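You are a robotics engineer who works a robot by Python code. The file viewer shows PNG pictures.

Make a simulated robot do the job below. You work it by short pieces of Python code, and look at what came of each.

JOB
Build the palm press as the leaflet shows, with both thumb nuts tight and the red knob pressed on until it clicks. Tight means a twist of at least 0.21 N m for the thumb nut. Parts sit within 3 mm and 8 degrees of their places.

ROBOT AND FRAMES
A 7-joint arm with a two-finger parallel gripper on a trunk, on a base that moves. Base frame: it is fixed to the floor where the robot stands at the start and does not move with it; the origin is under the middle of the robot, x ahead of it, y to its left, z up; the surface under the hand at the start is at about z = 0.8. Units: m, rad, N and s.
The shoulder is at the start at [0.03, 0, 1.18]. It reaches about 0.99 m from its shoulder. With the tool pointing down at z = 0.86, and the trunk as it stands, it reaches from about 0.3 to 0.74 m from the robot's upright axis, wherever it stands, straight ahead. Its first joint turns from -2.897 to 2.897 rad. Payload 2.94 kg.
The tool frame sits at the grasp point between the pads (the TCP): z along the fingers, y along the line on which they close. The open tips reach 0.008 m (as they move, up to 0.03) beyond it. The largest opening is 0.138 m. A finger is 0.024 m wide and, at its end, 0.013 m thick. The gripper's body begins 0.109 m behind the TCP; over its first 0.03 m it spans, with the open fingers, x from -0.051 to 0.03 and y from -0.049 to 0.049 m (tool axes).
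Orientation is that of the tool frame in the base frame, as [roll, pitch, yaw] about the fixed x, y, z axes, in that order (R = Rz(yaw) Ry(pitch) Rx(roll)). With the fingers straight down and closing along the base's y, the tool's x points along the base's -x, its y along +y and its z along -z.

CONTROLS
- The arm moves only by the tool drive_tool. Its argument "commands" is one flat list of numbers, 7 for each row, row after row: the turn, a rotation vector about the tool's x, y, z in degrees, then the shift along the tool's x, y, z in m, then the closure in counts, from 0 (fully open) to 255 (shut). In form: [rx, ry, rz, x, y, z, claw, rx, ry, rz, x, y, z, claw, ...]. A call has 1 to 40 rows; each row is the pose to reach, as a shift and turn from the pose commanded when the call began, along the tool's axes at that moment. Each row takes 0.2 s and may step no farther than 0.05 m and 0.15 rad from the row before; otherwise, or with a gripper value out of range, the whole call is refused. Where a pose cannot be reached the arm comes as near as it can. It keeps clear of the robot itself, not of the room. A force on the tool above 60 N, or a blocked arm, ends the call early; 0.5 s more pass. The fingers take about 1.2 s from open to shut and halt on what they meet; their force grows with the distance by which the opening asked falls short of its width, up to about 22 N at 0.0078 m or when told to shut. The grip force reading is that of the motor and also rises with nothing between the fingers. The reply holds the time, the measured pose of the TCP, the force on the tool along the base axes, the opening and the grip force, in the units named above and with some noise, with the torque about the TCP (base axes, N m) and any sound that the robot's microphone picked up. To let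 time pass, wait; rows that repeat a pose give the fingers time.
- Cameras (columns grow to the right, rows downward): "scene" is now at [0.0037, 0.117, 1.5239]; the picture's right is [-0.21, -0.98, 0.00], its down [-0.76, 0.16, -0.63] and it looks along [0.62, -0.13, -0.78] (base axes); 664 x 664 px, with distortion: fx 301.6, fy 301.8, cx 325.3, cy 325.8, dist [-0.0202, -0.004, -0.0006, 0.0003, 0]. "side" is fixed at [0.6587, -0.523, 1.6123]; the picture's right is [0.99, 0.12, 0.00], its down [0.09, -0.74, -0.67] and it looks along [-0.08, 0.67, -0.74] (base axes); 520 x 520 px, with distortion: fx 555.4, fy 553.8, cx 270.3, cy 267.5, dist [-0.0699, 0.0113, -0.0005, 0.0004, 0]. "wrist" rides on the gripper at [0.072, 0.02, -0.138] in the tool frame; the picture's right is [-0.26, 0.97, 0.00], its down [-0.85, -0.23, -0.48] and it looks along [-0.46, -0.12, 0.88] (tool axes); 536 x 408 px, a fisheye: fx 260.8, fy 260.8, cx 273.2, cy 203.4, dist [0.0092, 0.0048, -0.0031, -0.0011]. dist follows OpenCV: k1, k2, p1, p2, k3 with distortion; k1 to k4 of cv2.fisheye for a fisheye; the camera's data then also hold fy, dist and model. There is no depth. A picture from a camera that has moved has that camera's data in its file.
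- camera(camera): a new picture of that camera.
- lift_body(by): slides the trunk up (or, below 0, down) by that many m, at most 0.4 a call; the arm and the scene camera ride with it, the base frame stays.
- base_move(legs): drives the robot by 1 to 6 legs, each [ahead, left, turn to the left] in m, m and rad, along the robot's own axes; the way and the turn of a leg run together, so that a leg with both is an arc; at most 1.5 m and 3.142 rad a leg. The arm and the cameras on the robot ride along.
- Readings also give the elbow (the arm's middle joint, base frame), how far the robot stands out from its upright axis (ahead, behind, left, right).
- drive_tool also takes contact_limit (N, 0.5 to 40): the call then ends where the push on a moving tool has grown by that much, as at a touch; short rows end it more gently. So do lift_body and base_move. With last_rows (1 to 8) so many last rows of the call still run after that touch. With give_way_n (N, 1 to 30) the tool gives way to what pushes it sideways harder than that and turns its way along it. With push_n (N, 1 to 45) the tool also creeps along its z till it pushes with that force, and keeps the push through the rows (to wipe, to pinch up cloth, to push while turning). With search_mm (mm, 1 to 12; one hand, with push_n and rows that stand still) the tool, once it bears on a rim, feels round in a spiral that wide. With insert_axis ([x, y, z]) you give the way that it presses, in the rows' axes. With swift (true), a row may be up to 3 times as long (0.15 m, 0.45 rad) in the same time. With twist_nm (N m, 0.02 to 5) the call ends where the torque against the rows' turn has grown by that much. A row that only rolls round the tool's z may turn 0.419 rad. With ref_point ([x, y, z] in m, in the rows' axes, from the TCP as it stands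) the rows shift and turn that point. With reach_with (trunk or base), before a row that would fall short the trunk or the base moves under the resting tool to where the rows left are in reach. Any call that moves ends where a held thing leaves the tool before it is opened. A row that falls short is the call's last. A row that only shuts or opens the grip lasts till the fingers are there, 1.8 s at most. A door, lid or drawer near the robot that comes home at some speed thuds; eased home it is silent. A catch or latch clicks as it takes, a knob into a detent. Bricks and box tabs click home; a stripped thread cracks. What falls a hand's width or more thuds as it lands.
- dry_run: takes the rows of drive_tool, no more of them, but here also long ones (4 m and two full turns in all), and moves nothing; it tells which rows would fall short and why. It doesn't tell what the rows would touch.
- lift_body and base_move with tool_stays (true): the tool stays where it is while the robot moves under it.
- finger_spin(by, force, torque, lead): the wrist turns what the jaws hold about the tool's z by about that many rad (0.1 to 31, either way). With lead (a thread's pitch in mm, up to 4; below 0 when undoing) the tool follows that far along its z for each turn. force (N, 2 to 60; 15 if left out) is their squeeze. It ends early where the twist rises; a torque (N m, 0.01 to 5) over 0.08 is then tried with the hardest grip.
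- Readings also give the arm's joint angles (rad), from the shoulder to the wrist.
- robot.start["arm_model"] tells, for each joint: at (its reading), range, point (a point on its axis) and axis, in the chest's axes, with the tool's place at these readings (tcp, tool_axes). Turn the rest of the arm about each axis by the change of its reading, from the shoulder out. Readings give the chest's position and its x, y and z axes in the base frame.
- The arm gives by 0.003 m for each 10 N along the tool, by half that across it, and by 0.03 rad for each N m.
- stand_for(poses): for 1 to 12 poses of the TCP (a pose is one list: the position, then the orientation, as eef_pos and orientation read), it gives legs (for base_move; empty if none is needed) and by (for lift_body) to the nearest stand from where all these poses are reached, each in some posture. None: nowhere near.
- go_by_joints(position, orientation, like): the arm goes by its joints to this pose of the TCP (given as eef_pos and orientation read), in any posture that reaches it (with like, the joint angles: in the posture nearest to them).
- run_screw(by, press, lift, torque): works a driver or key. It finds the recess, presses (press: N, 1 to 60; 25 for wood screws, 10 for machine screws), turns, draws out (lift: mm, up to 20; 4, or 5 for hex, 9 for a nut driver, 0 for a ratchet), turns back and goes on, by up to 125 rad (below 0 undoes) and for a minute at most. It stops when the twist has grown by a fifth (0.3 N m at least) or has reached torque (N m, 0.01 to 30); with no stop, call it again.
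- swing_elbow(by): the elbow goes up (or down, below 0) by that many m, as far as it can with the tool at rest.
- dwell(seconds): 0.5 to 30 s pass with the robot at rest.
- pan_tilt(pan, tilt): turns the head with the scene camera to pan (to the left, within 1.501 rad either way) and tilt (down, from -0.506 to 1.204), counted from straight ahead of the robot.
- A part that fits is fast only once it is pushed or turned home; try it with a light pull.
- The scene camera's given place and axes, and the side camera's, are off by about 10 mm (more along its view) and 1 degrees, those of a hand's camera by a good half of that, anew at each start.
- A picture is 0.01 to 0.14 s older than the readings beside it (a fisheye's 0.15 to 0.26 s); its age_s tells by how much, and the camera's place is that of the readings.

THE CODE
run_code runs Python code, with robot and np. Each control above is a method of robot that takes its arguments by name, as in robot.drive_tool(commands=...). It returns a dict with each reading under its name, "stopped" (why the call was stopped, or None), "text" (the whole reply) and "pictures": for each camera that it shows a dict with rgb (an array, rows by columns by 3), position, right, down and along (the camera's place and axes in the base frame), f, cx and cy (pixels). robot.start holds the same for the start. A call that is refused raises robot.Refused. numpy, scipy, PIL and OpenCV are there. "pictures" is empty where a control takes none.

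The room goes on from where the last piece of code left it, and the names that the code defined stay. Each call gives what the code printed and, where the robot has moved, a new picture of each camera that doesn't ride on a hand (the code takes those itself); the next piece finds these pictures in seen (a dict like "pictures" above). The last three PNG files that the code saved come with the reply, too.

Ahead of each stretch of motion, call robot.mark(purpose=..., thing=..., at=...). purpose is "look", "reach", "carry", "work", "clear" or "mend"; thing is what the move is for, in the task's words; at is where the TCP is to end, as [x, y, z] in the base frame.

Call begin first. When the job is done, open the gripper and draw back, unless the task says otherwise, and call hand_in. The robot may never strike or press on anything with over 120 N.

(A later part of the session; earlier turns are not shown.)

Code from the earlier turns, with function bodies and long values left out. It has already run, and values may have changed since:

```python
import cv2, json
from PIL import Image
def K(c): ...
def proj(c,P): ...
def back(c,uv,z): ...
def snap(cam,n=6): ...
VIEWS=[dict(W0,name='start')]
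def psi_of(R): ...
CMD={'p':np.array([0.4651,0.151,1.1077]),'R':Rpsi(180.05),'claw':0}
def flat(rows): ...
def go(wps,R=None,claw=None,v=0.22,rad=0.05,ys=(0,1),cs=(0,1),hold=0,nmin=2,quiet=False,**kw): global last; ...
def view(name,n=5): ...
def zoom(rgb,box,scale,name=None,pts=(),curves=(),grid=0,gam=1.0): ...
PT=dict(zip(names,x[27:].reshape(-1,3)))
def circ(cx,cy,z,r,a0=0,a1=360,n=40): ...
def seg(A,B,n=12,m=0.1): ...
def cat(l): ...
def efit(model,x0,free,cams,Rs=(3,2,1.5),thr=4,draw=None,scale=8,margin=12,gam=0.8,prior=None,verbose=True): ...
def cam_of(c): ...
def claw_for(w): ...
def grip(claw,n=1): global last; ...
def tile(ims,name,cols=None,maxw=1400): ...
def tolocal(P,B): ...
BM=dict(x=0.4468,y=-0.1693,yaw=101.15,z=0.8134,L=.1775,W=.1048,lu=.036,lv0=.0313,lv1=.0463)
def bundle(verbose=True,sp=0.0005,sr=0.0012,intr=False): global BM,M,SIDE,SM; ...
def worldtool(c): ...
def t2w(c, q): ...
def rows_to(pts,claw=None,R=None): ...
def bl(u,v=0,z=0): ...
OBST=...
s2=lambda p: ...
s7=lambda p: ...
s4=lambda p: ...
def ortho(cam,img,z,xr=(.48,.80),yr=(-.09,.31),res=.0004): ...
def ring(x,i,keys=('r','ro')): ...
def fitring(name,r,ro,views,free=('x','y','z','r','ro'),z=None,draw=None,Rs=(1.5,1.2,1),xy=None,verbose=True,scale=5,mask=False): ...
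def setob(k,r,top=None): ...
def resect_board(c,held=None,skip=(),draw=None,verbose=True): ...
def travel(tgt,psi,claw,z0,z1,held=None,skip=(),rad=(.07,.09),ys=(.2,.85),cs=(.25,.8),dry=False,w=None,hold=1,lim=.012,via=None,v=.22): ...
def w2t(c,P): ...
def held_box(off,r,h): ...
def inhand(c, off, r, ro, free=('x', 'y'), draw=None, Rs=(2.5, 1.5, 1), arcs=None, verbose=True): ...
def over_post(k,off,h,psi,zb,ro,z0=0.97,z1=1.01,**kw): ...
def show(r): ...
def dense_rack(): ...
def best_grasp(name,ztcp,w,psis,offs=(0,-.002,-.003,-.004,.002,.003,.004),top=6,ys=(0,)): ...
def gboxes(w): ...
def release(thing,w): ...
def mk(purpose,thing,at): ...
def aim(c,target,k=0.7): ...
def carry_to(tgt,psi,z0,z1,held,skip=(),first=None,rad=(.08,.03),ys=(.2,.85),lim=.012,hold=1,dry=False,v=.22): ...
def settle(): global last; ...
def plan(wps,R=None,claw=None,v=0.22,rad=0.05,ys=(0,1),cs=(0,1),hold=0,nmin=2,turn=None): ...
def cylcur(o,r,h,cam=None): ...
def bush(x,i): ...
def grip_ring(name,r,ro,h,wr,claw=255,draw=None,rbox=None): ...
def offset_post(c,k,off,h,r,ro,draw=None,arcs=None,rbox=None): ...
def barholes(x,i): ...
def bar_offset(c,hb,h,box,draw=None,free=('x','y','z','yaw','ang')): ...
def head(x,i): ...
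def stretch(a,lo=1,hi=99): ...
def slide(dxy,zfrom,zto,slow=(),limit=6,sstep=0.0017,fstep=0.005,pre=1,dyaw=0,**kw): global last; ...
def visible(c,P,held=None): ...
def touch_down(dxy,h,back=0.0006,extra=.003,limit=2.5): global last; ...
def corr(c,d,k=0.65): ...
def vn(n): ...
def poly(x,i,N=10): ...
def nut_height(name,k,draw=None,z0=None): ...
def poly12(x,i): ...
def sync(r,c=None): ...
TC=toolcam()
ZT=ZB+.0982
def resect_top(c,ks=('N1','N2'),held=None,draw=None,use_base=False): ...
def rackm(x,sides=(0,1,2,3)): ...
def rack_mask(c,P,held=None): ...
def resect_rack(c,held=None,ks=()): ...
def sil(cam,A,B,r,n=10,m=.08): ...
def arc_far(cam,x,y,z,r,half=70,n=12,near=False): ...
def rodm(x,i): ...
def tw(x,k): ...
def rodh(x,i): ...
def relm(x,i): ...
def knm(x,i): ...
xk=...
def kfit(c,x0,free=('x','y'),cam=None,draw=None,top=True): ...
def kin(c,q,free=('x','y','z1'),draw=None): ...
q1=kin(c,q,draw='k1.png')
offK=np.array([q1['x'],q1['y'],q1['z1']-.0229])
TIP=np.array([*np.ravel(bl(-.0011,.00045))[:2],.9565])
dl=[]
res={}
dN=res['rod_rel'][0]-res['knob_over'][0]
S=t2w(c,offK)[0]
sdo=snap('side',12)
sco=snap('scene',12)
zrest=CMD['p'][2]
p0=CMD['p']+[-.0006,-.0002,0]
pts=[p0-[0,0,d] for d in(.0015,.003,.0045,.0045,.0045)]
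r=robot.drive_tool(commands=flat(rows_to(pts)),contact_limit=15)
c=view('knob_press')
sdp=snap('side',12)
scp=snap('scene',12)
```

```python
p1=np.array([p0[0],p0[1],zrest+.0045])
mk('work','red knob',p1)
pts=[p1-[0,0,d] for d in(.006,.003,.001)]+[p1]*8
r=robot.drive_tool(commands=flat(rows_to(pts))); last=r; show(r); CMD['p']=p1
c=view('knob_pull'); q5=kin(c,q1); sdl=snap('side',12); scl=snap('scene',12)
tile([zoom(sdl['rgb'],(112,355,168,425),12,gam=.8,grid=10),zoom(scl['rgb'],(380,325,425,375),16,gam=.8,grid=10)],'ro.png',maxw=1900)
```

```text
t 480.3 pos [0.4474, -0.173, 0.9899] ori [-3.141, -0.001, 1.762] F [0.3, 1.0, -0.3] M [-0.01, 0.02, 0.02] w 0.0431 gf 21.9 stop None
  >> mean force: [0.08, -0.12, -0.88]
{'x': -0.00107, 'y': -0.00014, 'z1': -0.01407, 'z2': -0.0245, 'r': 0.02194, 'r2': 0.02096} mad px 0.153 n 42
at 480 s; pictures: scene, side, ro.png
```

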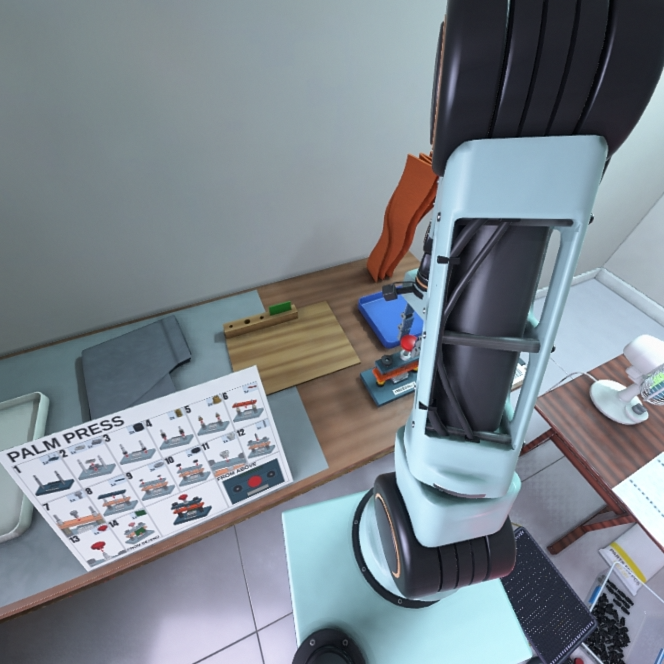

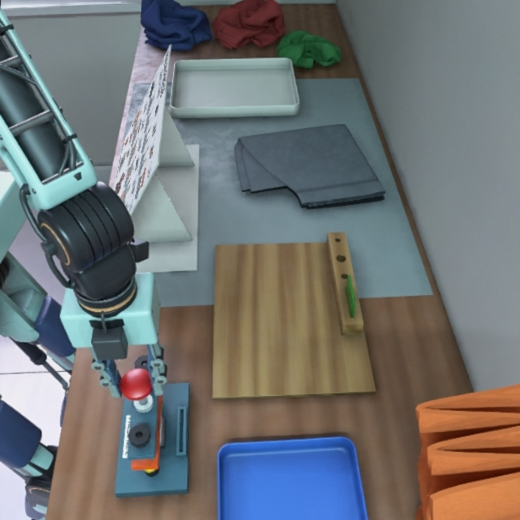

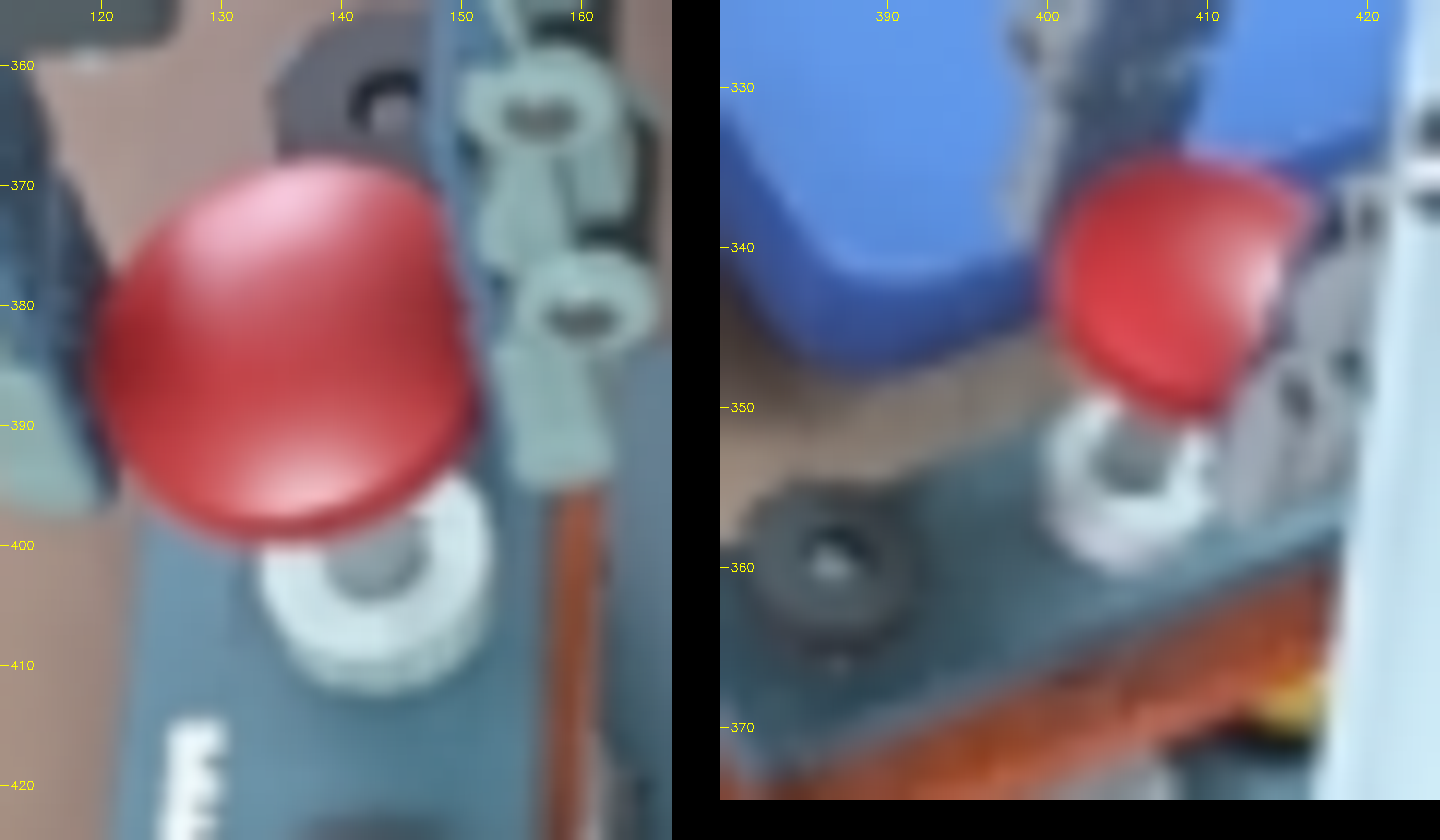

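```python
p2=np.array([p0[0],p0[1]+.0003,zrest-.0006])
mk('work','red knob',p2)
pts=[p2+[0,0,d] for d in(.003,.001,0)]
r=robot.drive_tool(commands=flat(rows_to(pts))); last=r; show(r); CMD['p']=p2
r=release('red knob',.06)
c=view('knob_rel'); q6=kin(c,q1); sdr=snap('side',12)
SV=[]; ims=[]
S0=np.ravel(bl(0,-.0445,.008))
for v in VIEWS:
    if 'dp' not in v: continue
    cam=cam_of(v); uv=proj(cam,S0)[0]; d=np.array(cam['position'])-S0
    if 30<uv[0]<506 and 30<uv[1]<330 and np.linalg.norm(d)<.26 and (-d@np.array(cam['along']))>0:
        z=zoom(v['rgb'],(uv[0]-65,uv[1]-65,uv[0]+65,uv[1]+65),1.7,gam=.8); cv2.putText(z,v['name'],(3,14),0,.5,(255,255,0),1); ims.append(z); SV.append(v['name'])
print(SV); tile(ims,'sv.png',cols=8,maxw=1800)
```

```text
t 481.2 pos [0.4474, -0.1707, 0.9848] ori [-3.141, -0.001, 1.762] F [0.2, 0.6, -0.3] M [0.01, 0.02, 0.01] w 0.0431 gf 21.8 stop None
t 481.7 pos [0.4474, -0.1707, 0.9848] ori [-3.141, -0.001, 1.762] F [0.4, -0.1, -0.6] M [-0.02, -0.02, 0.02] w 0.0599 gf 0.1 stop None
  >> mean force: [-0.11, -0.38, -0.21]
{'x': -0.00105, 'y': -0.00131, 'z1': -0.01428, 'z2': -0.0245, 'r': 0.02194, 'r2': 0.02096} mad px 0.113 n 43
['die_low', 'die_in', 'die_rel', 'wp_over', 'wp_in', 'spA_in', 'spB_in', 'sprA_in', 'sprB_in', 'brA_in', 'brB_in', 'or_in', 'or_rel', 'pu_in', 'pu_rel']
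at 482 s; pictures: scene, side, sv.png
```

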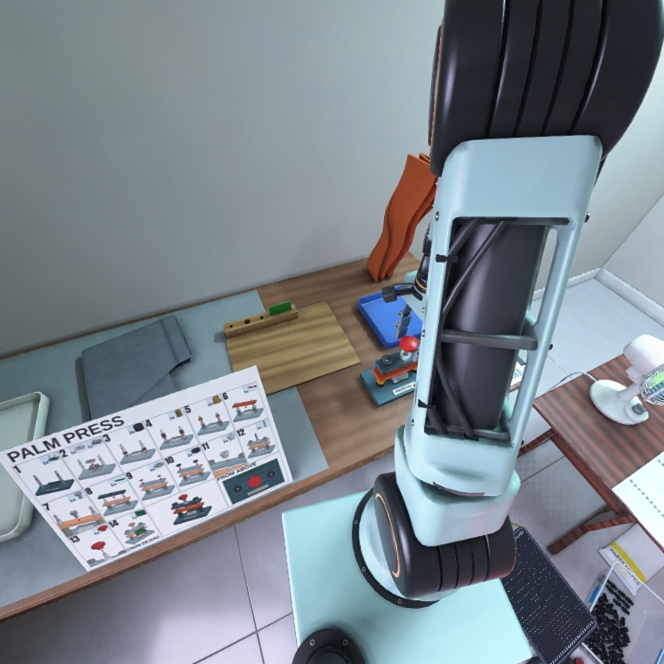

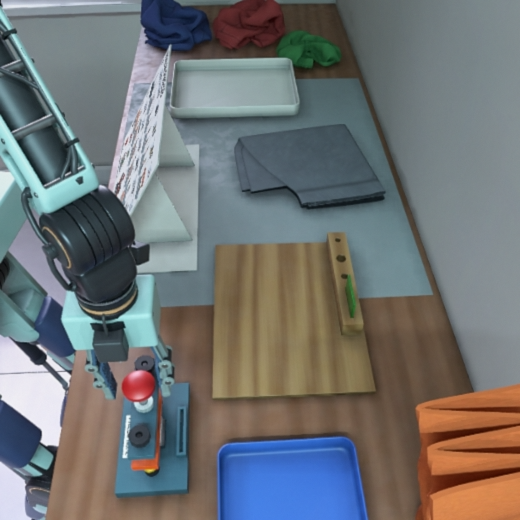

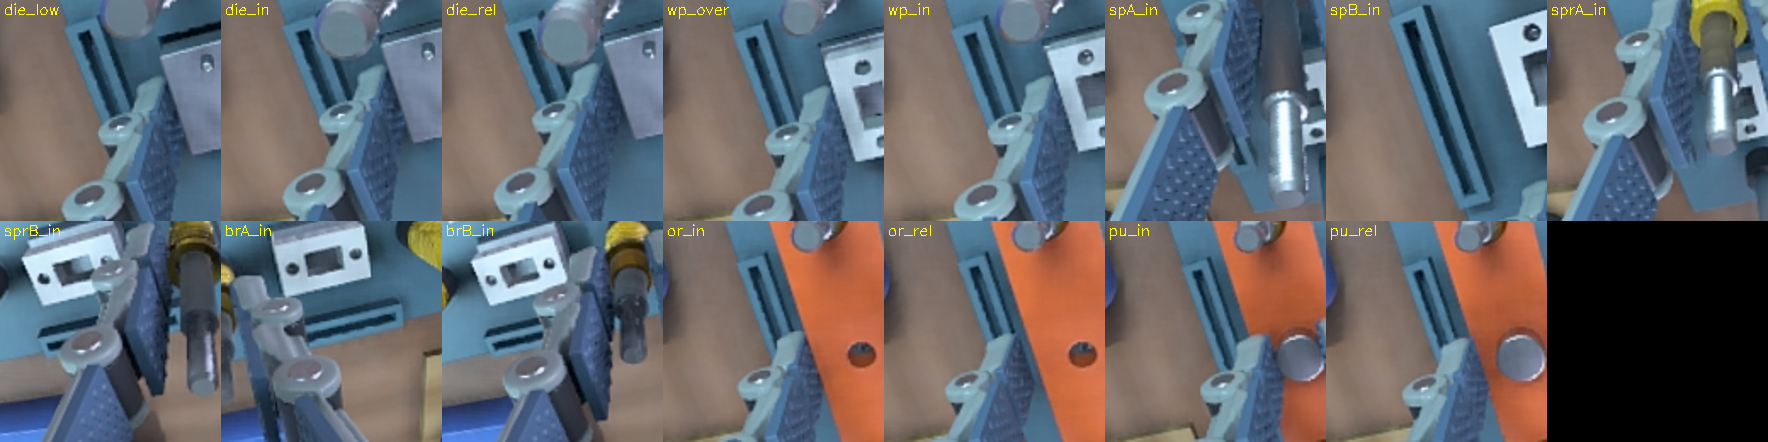

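```python
c=vn('knob_rel'); c.pop('dp',None); cam=cam_of(c)
a=efit(lambda x,i:circ(x['x'],x['y'],x['z'],x['r'],n=60),dict(x=PT['N1'][0],y=PT['N1'][1],z=.933,r=.0140),['x','y','r'],[(cam,c)],Rs=(3,2,1.5),thr=2,verbose=False)
c['dp']=np.r_[res['rod_over'][0]-[a['x'],a['y']],0,0,0,0]
K=t2w(c,[q6['x'],q6['y'],q6['z1']])[0]; print('knob local',tolocal(K,BM)[0]*1e3,'tcp-cmd',(worldtool(c)[0]-c['cmd']['p'])*1e3)
PT['KN']=K
v=vn('spB_in'); uv=proj(cam_of(v),S0)[0]
im1=zoom(v['rgb'],(uv[0]-45,uv[1]-70,uv[0]+45,uv[1]+70),7,gam=.7,grid=10)
uv=proj(SIDE,S0)[0]; im2=zoom(sdr['rgb'],(uv[0]-18,uv[1]-35,uv[0]+18,uv[1]+35),14,gam=.7,grid=10)
v=vn('brA_in'); uv=proj(cam_of(v),S0)[0]
im3=zoom(v['rgb'],(uv[0]-25,uv[1]-35,uv[0]+55,uv[1]+25),8,gam=.7,grid=10)
tile([im1,im2,im3],'sl.png',maxw=1900)
ims=[]
G0=np.array([.7376,.111,.858])
for n in['rod_hover','rod_up','waB_hover','sprB_hover','spA_hover','nutA_hover','white_hover','spB_hover','knob_hover','pu_hover']:
    v=vn(n); uv=proj(cam_of(v),G0)[0]
    z=zoom(v['rgb'],(uv[0]-75,uv[1]-75,uv[0]+75,uv[1]+75),2.4,gam=.8); cv2.putText(z,n,(3,14),0,.5,(255,255,0),1); ims.append(z)
tile(ims,'gv.png',cols=5,maxw=1800)
```

```text
knob local [ -1.18324664  -1.37077026 152.72019215] tcp-cmd [ 0.83713601  0.58779145 -1.63229263]
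at 482 s; pictures: sl.png, gv.png
```

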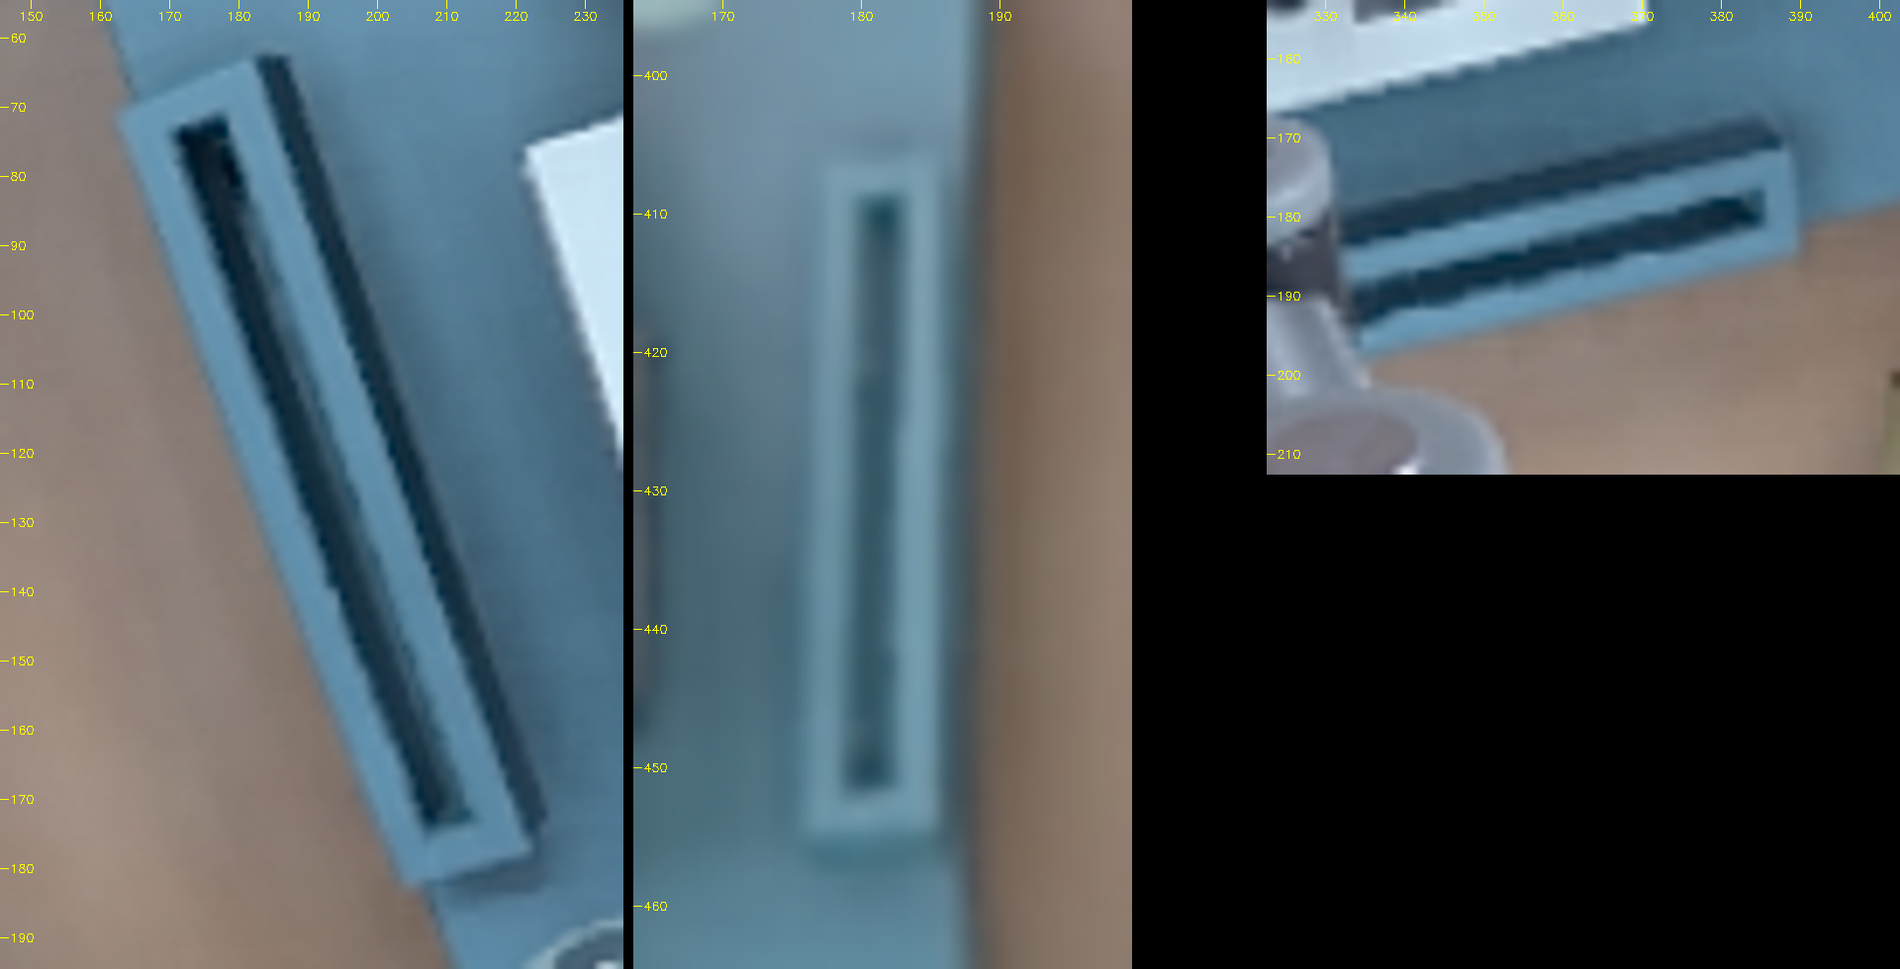

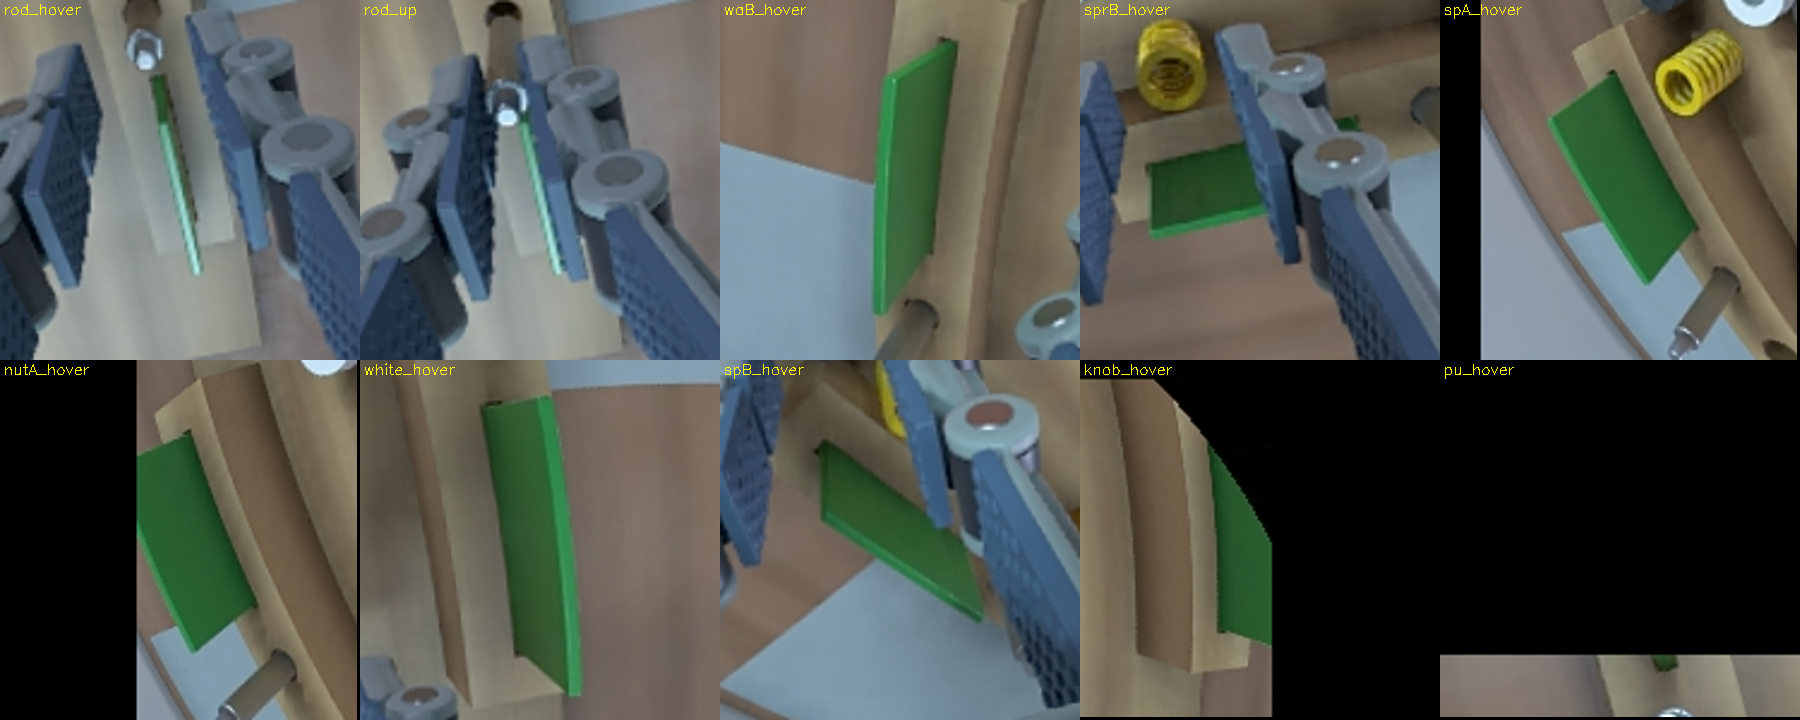

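```python
def B3(u,v,z): return np.ravel(bl(u,v,z))
def slotE(x,which,n=14):
    u0,u1,v0,v1,h=x['u']-x['L']/2,x['u']+x['L']/2,x['v']-x['W']/2,x['v']+x['W']/2,x['h']; w=x['t']
    E={'ib':(B3(u0,v0,h),B3(u1,v0,h)),'if':(B3(u0,v1,h),B3(u1,v1,h)),'i-':(B3(u0,v0,h),B3(u0,v1,h)),'i+':(B3(u1,v0,h),B3(u1,v1,h)),
       'ob':(B3(u0-w,v0-w,h),B3(u1+w,v0-w,h)),'of':(B3(u0-w,v1+w,h),B3(u1+w,v1+w,h)),'ff':(B3(u0-w,v1+w,0),B3(u1+w,v1+w,0)),
       'o-':(B3(u0-w,v0-w,h),B3(u0-w,v1+w,h)),'o+':(B3(u1+w,v0-w,h),B3(u1+w,v1+w,h))}
    l=[]
    for k in which:
        a,b=(0,1)
        if isinstance(k,tuple): k,a,b=k
        A,B=E[k]; l.append(seg(A+(B-A)*a,A+(B-A)*b,n if k[1] in'bf' else 4,.05 if k[1] in'bf' else .3))
    return cat(l)
SVs=[vn('spB_in'),vn('brA_in'),vn('pu_in'),vn('brB_in')]
W_=[['ib',('if',0,.2),('if',.85,1),'i-','i+','ob','of','ff','o+'],[(k,.3,1) for k in('ib','if','ob','of','ff')]+['i+','o+'],['i-',('ib',0,.6),('of',0,.6)],['i-']+[(k,0,.5) for k in('ib','if','ob','of','ff')],['ib','if','i-','i+']]
cams=[(cam_of(v),v) for v in SVs]+[(SIDE,sdr)]
SL=efit(lambda x,i:slotE(x,W_[i]),dict(u=0,v=-.0445,L=.0715,W=.0052,h=.008,t=.004),['u','v','L','W','h','t'],cams,Rs=(3,2,1.2,1),draw=(dl:=[]),scale=6); tile(dl,'sl.png',maxw=1900)
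def gP(x,a,b,z):   # a along the plate, b across (left of the yaw), z height
    y=np.radians(x['yaw']); b=b+np.tan(np.radians(x['ang']))*(z-x['z']); a=a+np.tan(np.radians(x['ang2']))*(z-x['z'])
    return np.array([x['x']+a*np.cos(y)-b*np.sin(y),x['y']+a*np.sin(y)+b*np.cos(y),z])
def guardE(x,cam,zb,rng=(0,1),ends=(1,-1),bottom=False):
    y=np.radians(x['yaw']); d=np.array(cam['position'])-[x['x'],x['y'],x['z']]; sb=np.sign(-d[0]*np.sin(y)+d[1]*np.cos(y)); ca=d[0]*np.cos(y)+d[1]*np.sin(y)
    L,T,z=x['L']/2,x['T']/2,x['z']; a0,a1=-L+2*L*rng[0],-L+2*L*rng[1]
    l=[seg(gP(x,a0,s*T,z),gP(x,a1,s*T,z),14,.05) for s in(1,-1)]
    for e in ends:
        s=-sb if e*ca>L else sb
        l+=[seg(gP(x,e*L,s*T,zb),gP(x,e*L,s*T,z),8,.1),seg(gP(x,e*L,-T,z),gP(x,e*L,T,z),2,.35)]
    if bottom: l+=[seg(gP(x,a0,sb*T,zb),gP(x,a1,sb*T,zb),14,.05)]
    return cat(l)
GV=[vn(n) for n in['rod_hover','waB_hover','sprB_hover','spA_hover','white_hover']]
opt=[dict(ends=()),{},dict(rng=(0,.4),ends=(-1,)),{},{}]
cams=[(cam_of(v),v) for v in GV]
GD=efit(lambda x,i:guardE(x,cams[i][0],.839,**opt[i]),dict(x=.7372,y=.111,z=.873,yaw=99.4,L=.070,T=.004,ang=0,ang2=0),['x','y','z','yaw','L','T','ang','ang2'],cams,Rs=(4,2.5,1.5,1),draw=(dl:=[]),scale=4); tile(dl,'gf.png',maxw=1900)
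for uv in[(430,294),(357,78),(472,388)]: print('table far edge',back(SIDE,np.array([uv],float),.8))
```

```text
{'u': -0.00049, 'v': -0.04327, 'L': 0.07177, 'W': 0.00503, 'h': 0.01022, 't': 0.00424} mad px 0.303 n 308
{'x': 0.73625, 'y': 0.11132, 'z': 0.8738, 'yaw': 99.4, 'L': 0.06878, 'T': 0.00355, 'ang': 0.62, 'ang2': 0.02} mad px 0.174 n 210
Traceback (most recent call last):
  File "code127", line 34, in <module>
    for uv in[(430,294),(357,78),(472,388)]: print('table far edge',back(SIDE,np.array([uv],float),.8))
                                                                    ~~~~^^^^^^^^^^^^^^^^^^^^^^^^^^^^^^
  File "code2", line 31, in back
    d=ray(c,uv); o=np.array(c['position']); t=(z-o[2])/d[:,2]
  File "code2", line 27, in ray
    n=cv2.undistortPointsIter(uv.reshape(-1,1,2),K(c),np.array(c['dist']),None,None,(3,100,1e-10)).reshape(-1,2)
                                                 ~^^^
TypeError: 'numpy.ndarray' object is not callable
at 482 s; pictures: sl.png, gf.png
```

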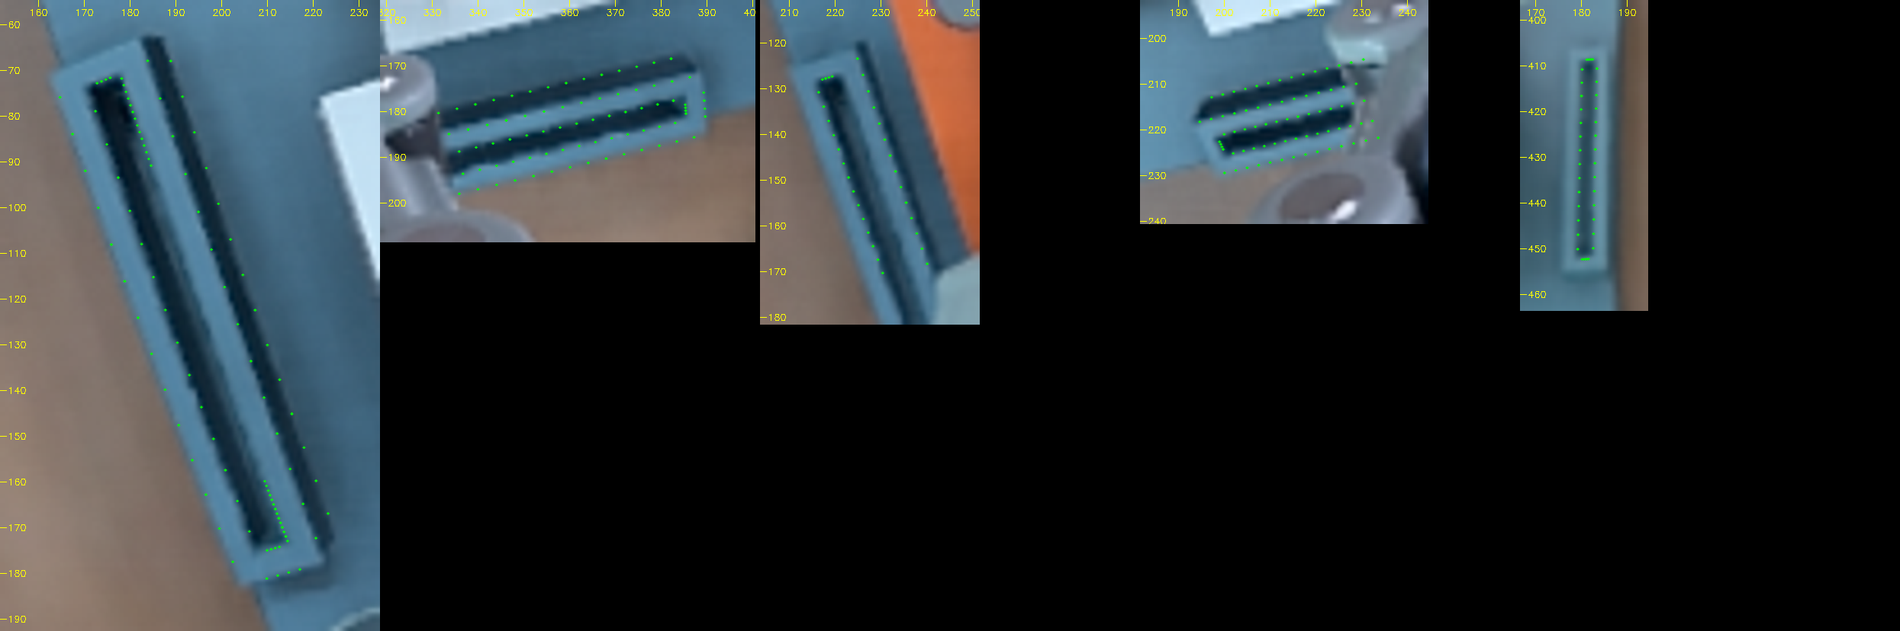

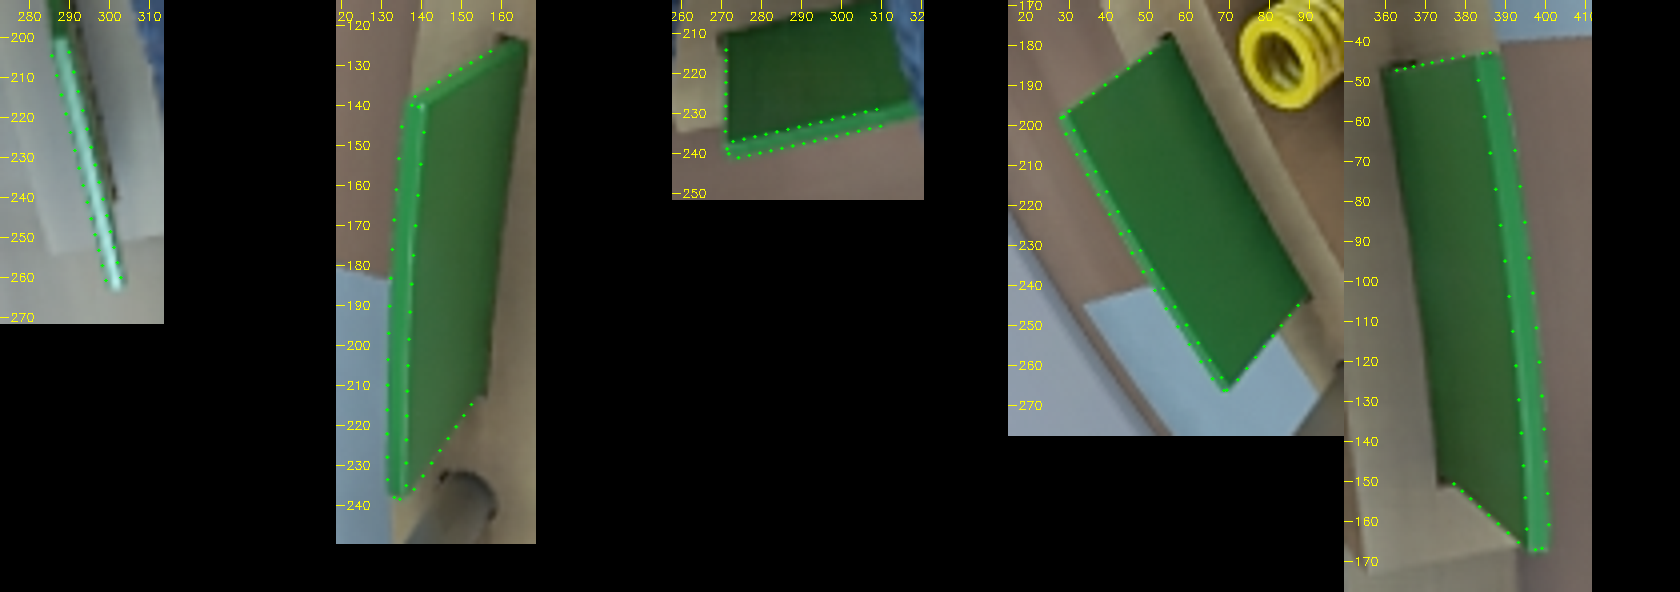

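```python
def K(c): return np.array([[c['f'],0,c['cx']],[0,c['fy'],c['cy']],[0,0,1.]])
print(back(SIDE,proj(SIDE,[.5,0,.8]),.8))
for uv in[(436,294),(362,78),(472,388)]: print('table far edge',back(SIDE,np.array([uv],float),.8))
v=vn('rod_hover')
for uv in[(440,100),(441,180),(430,290)]: print('table far edge (wrist)',back(cam_of(v),np.array([uv],float),.8))
# dome height from the low views
ims=[]
for n in('rod_pre','brA_in','white_grip','bl_hover'):
    v=vn(n); cam=cam_of(v); uv=proj(cam,[xk['x'],xk['y'],.826])[0]; cur=[]
    for hd,col in((.005,(0,255,0)),(.009,(255,255,0))):
        d=np.array(cam['position'])[:2]-[xk['x'],xk['y']]; d/=np.linalg.norm(d); s=np.linspace(-1,1,40)
        cur.append((proj(cam,np.c_[xk['x']+d[0]*s*.022,xk['y']+d[1]*s*.022,.8287+hd*np.sqrt(1-s*s)]),col))
    ims.append(zoom(v['rgb'],(uv[0]-30,uv[1]-30,uv[0]+30,uv[1]+30),7.5,gam=.8,curves=cur))
tile(ims,'kd.png',maxw=1800)
Image.fromarray(zoom(sdr['rgb'],(60,240,200,420),5,gam=.7)).save('hand.png')
```

```text
[[0.5 0.  0.8]]
table far edge [[0.90798008 0.18169215 0.8       ]]
table far edge [[0.76649114 0.98627693 0.8       ]]
table far edge [[ 0.95196875 -0.01978513  0.8       ]]
table far edge (wrist) [[0.90875503 0.2194678  0.8       ]]
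table far edge (wrist) [[0.92738906 0.12146602 0.8       ]]
table far edge (wrist) [[ 0.97312235 -0.08441842  0.8       ]]
at 482 s; pictures: kd.png, hand.png
```

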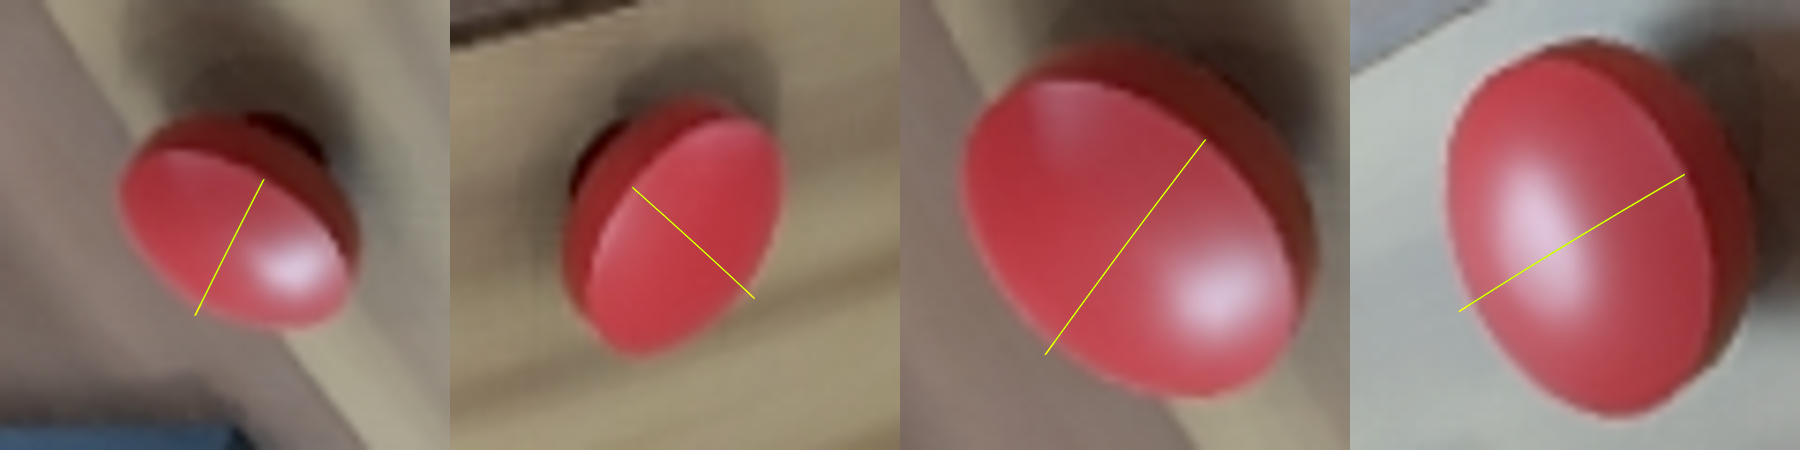

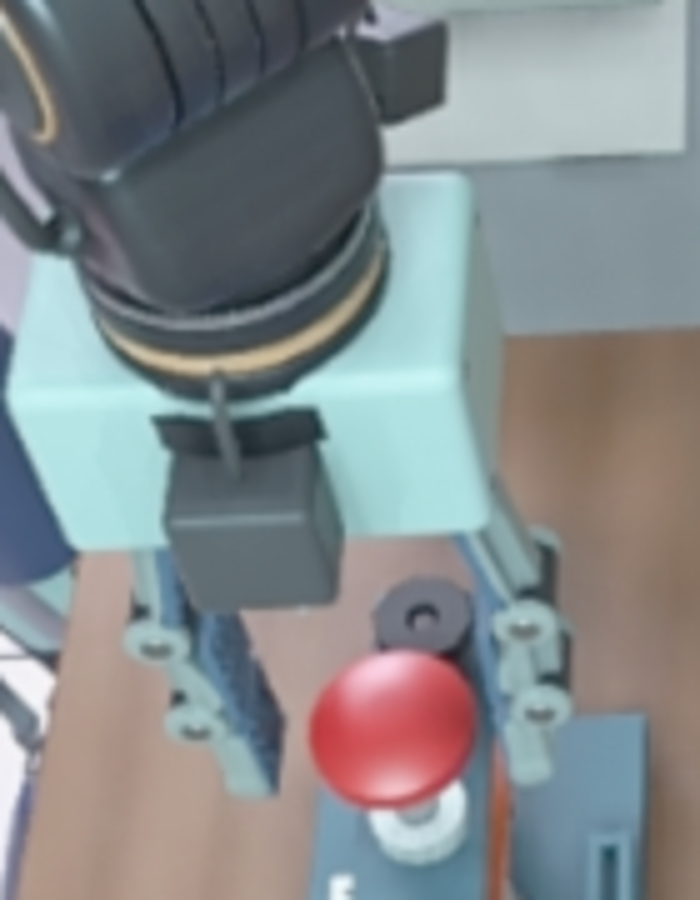

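```python
KN=PT['KN']
OBST['knob']=np.vstack([circ(*KN[:2],z,r_,n=n)[0] for z,r_,n in((.949,.011,10),(.956,.011,10),(.963,.022,24),(.9725,.022,24),(.977,.015,16),(.979,.007,8))])
OBST['guard']=np.array([gP(GD,a_,0,z_) for a_ in np.linspace(-.035,.035,15) for z_ in(.84,.85,.86,.868,.874)])
print([round(float(gboxes(w)[0][1][2]),4) for w in(.06,.069,.086)])
tgt=[GD['x'],GD['y']-.0005,.906]; psiG=GD['yaw']-90
b=travel(tgt,psiG,claw_for(.088),1.035,.99,rad=(.03,.08),ys=(.22,.88),cs=(.15,.7),dry=True,lim=.03)
rows=plan([[CMD['p'][0],CMD['p'][1],1.035],[tgt[0],tgt[1],.99],tgt,[tgt[0],tgt[1],.885]],R=psiG,claw=claw_for(.088),rad=[.03,.08,.001],ys=(.22,.85))[0]
print(robot.dry_run(commands=flat(rows))['text'][:400])
```

```text
[0.0283, 0.0273, 0.0241]
near: {'guard': (np.float64(12.1), 20.0), 'rod': (np.float64(25.7), 0.0), 'knob': (np.float64(5.9), 0.0)} rows 20
every row is in reach
at 482 s; pictures: scene, side
```

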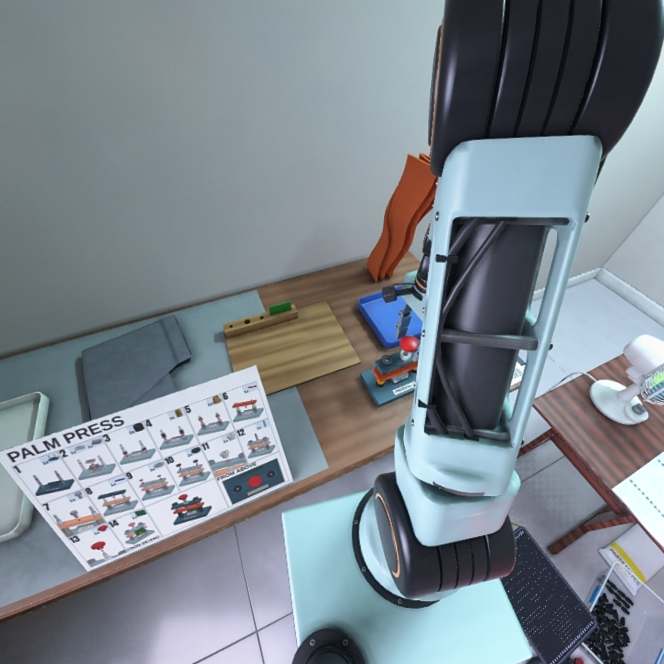

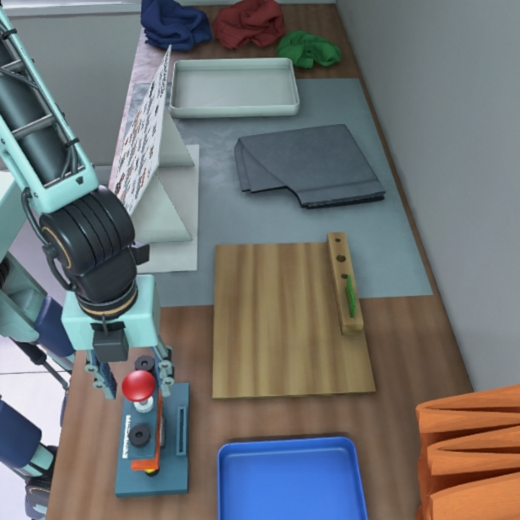

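```python
mk('reach','green guard',[tgt[0],tgt[1],.888])
r=travel(tgt,psiG,claw_for(.086),1.035,.99,rad=(.03,.08),ys=(.22,.88),cs=(.15,.7))
c=view('g_hover'); resect_rack(c,ks=('hole',))
cam=cam_of(c)
g1=efit(lambda x,i:guardE(x,cam,.839),GD,['x','y','yaw','L'],[(cam,c)],Rs=(4,2.5,1.5,1),draw='gf.png',scale=8)
print('guard top in tool',w2t(c,[g1['x'],g1['y'],g1['z']])*1e3,'psi',psi_of(worldtool(c)[1]))
Image.fromarray(c['rgb']).resize((1340,1020),Image.BICUBIC).save('wr.png')
```

```text
near: {'guard': (np.float64(10.9), 20.0), 'knob': (np.float64(5.9), 0.0)} rows 20
t 486.0 pos [0.7365, 0.1131, 0.9041] ori [3.141, 0.005, 0.168] F [0.5, 0.0, 0.2] M [-0.03, -0.01, -0.03] w 0.0855 gf 0.1 stop None
   n 21 meas-cmd mm [ 0.2  2.3 -1.9] rot mrad [-1.4  4.8  3.9]
rack resect dp [ 0.4 -1.1  0.8  0.1 -0.  -0.5] tcp [0.7361 0.1119 0.9048] tcp-cmd [-0.2  1.  -1.2] n 77
{'x': 0.73692, 'y': 0.11125, 'z': 0.8738, 'yaw': 99.8, 'L': 0.06918, 'T': 0.00355, 'ang': 0.62, 'ang2': 0.02} mad px 0.21 n 45
guard top in tool [  0.85180072  -0.73414108 -30.95513393] psi 9.522513088950621
at 486 s; pictures: scene, side, gf.png, wr.png
```

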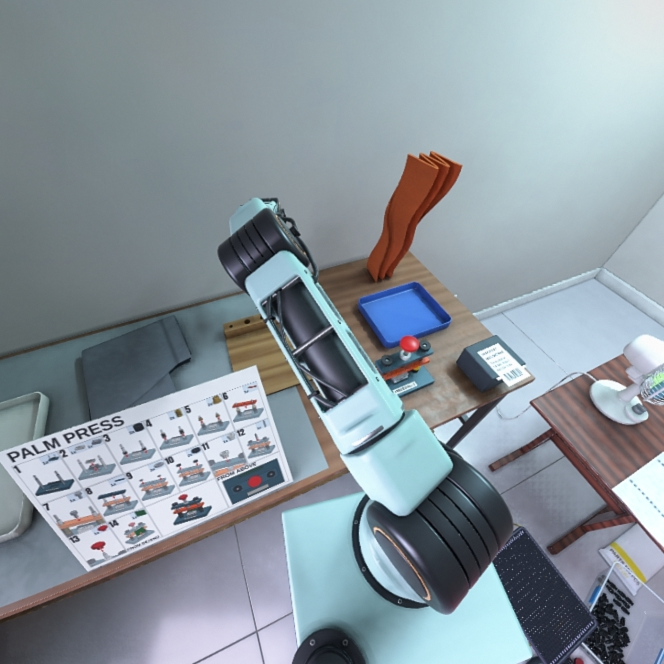

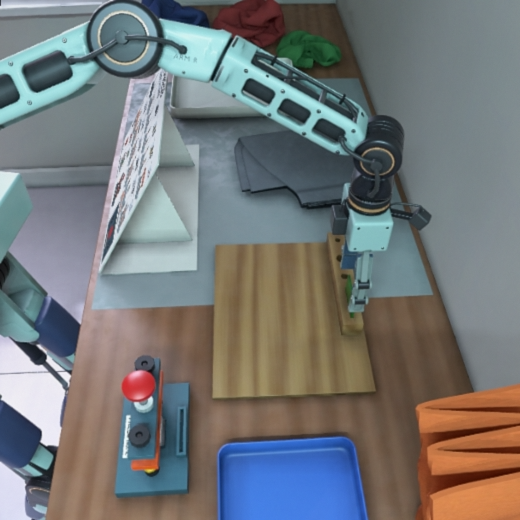

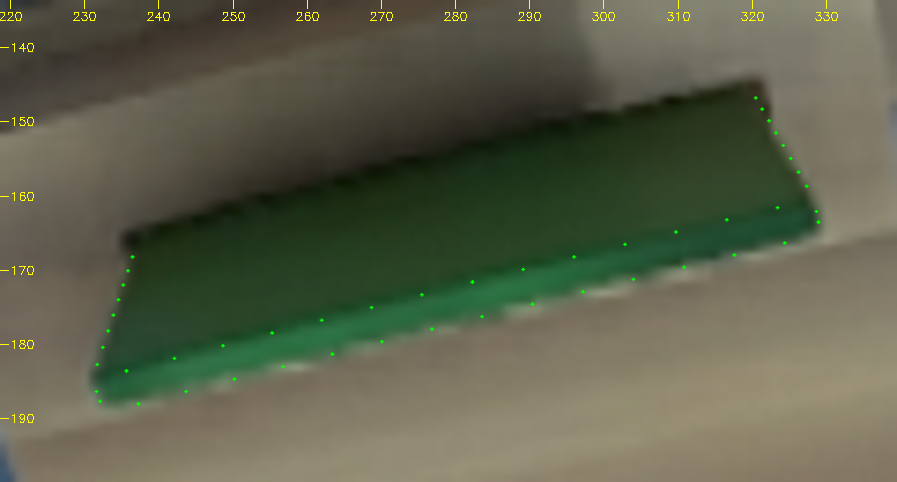

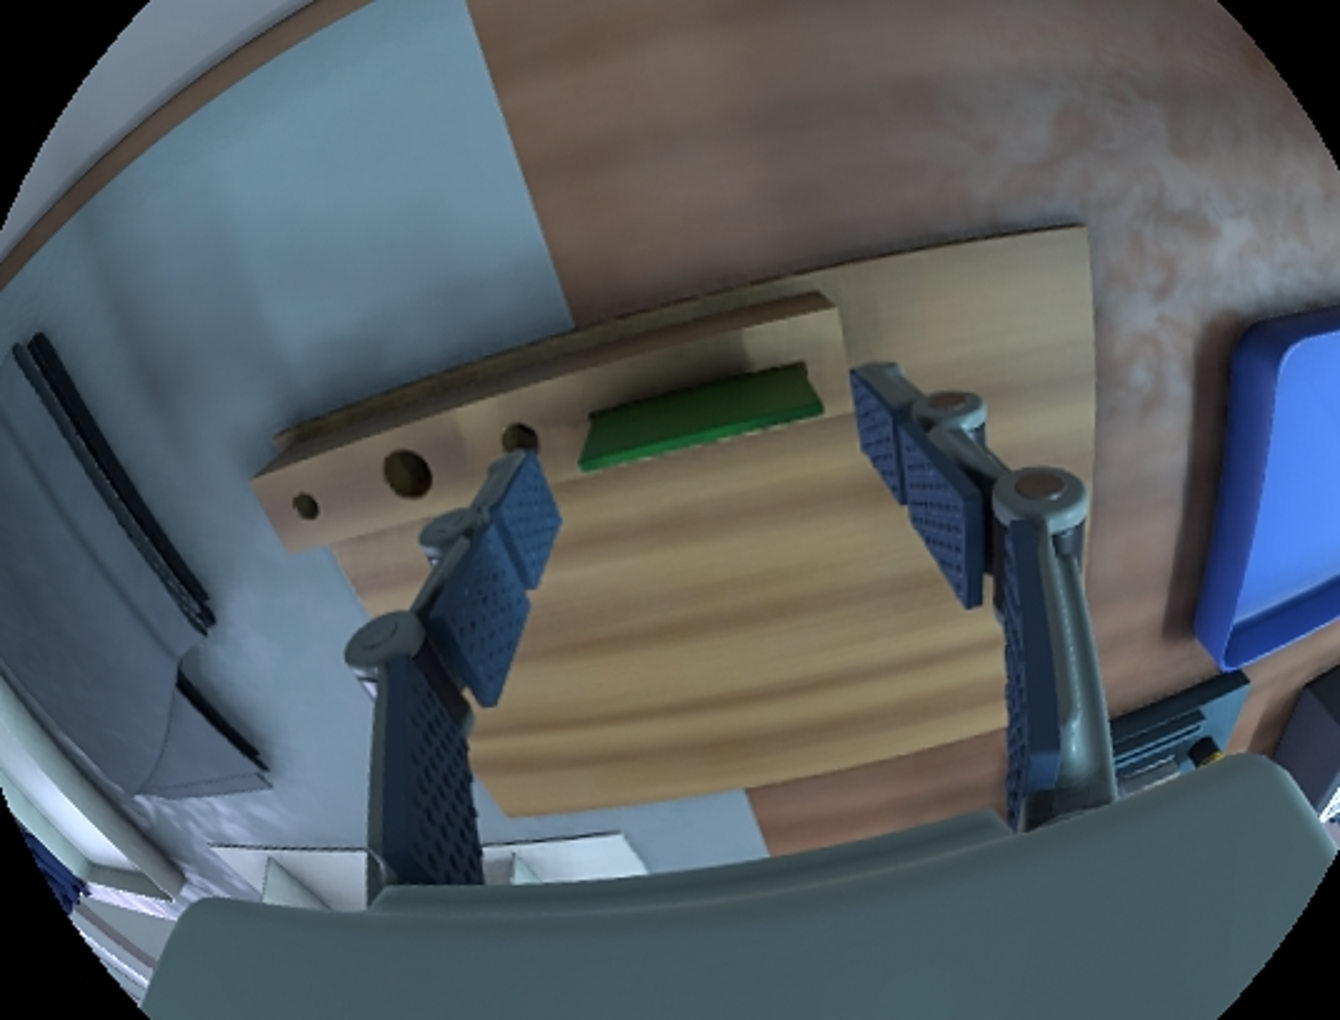

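```python
t=CMD['p']+[.0006,-.0005,-.0175]
mk('reach','green guard',t)
r=go([t],claw=claw_for(.080),v=.08,hold=1)
c=view('g_pre'); resect_rack(c,ks=('hole',)); cam=cam_of(c)
g2=efit(lambda x,i:guardE(x,cam,.839),g1,['x','y','yaw'],[(cam,c)],Rs=(4,2.5,1.5,1))
e=w2t(c,[g2['x'],g2['y'],g2['z']]); print('guard top in tool',e*1e3)
if abs(e[1])<.0013 and abs(e[0])<.003:
    r=grip(255)
    c=view('g_grip'); resect_rack(c,ks=('hole',))
    gq=dict(GD); gq.update(x=e[0],y=0,z=e[2],yaw=90,L=.0692)
    gq=efit(lambda x,i:guardE(x,TC,e[2]-.034,rng=(.06,.94)),gq,['x','y','yaw'],[(TC,c)],Rs=(3,2,1.2),draw='gf.png',scale=8)
```

```text
t 486.7 pos [0.738, 0.1117, 0.8869] ori [3.141, 0.005, 0.168] F [-0.5, 0.3, -0.2] M [0.01, 0.01, -0.01] w 0.0795 gf 0.0 stop None
   n 3 meas-cmd mm [ 1.1  1.4 -1.6] rot mrad [-1.4  4.8  3.9]
rack resect dp [ 0.7 -0.1  1.   0.3  0.  -0. ] tcp [0.7373 0.112  0.8877] tcp-cmd [ 0.4  1.7 -0.8] n 67
{'x': 0.7369, 'y': 0.11119, 'z': 0.8738, 'yaw': 99.74, 'L': 0.06918, 'T': 0.00355, 'ang': 0.62, 'ang2': 0.02} mad px 0.276 n 46
guard top in tool [ -0.42526717  -0.78847033 -13.87991247]
t 487.8 pos [0.7375, 0.1119, 0.8875] ori [3.141, 0.005, 0.168] F [-0.9, -0.6, 0.2] M [0.0, 0.0, 0.0] w 0.0701 gf 22.2 stop None
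  >> mean force: [-0.22, 0.16, 0.08]
rack resect dp [ 0.8 -0.3  0.6  0.3  0.  -0.2] tcp [0.7369 0.1114 0.8869] tcp-cmd [ 0.1  1.1 -1.6] n 71
{'x': -0.00032, 'y': -0.00017, 'z': -0.01388, 'yaw': 89.79, 'L': 0.0692, 'T': 0.00355, 'ang': 0.62, 'ang2': 0.02} mad px 0.257 n 46
at 488 s; pictures: scene, side, gf.png
```

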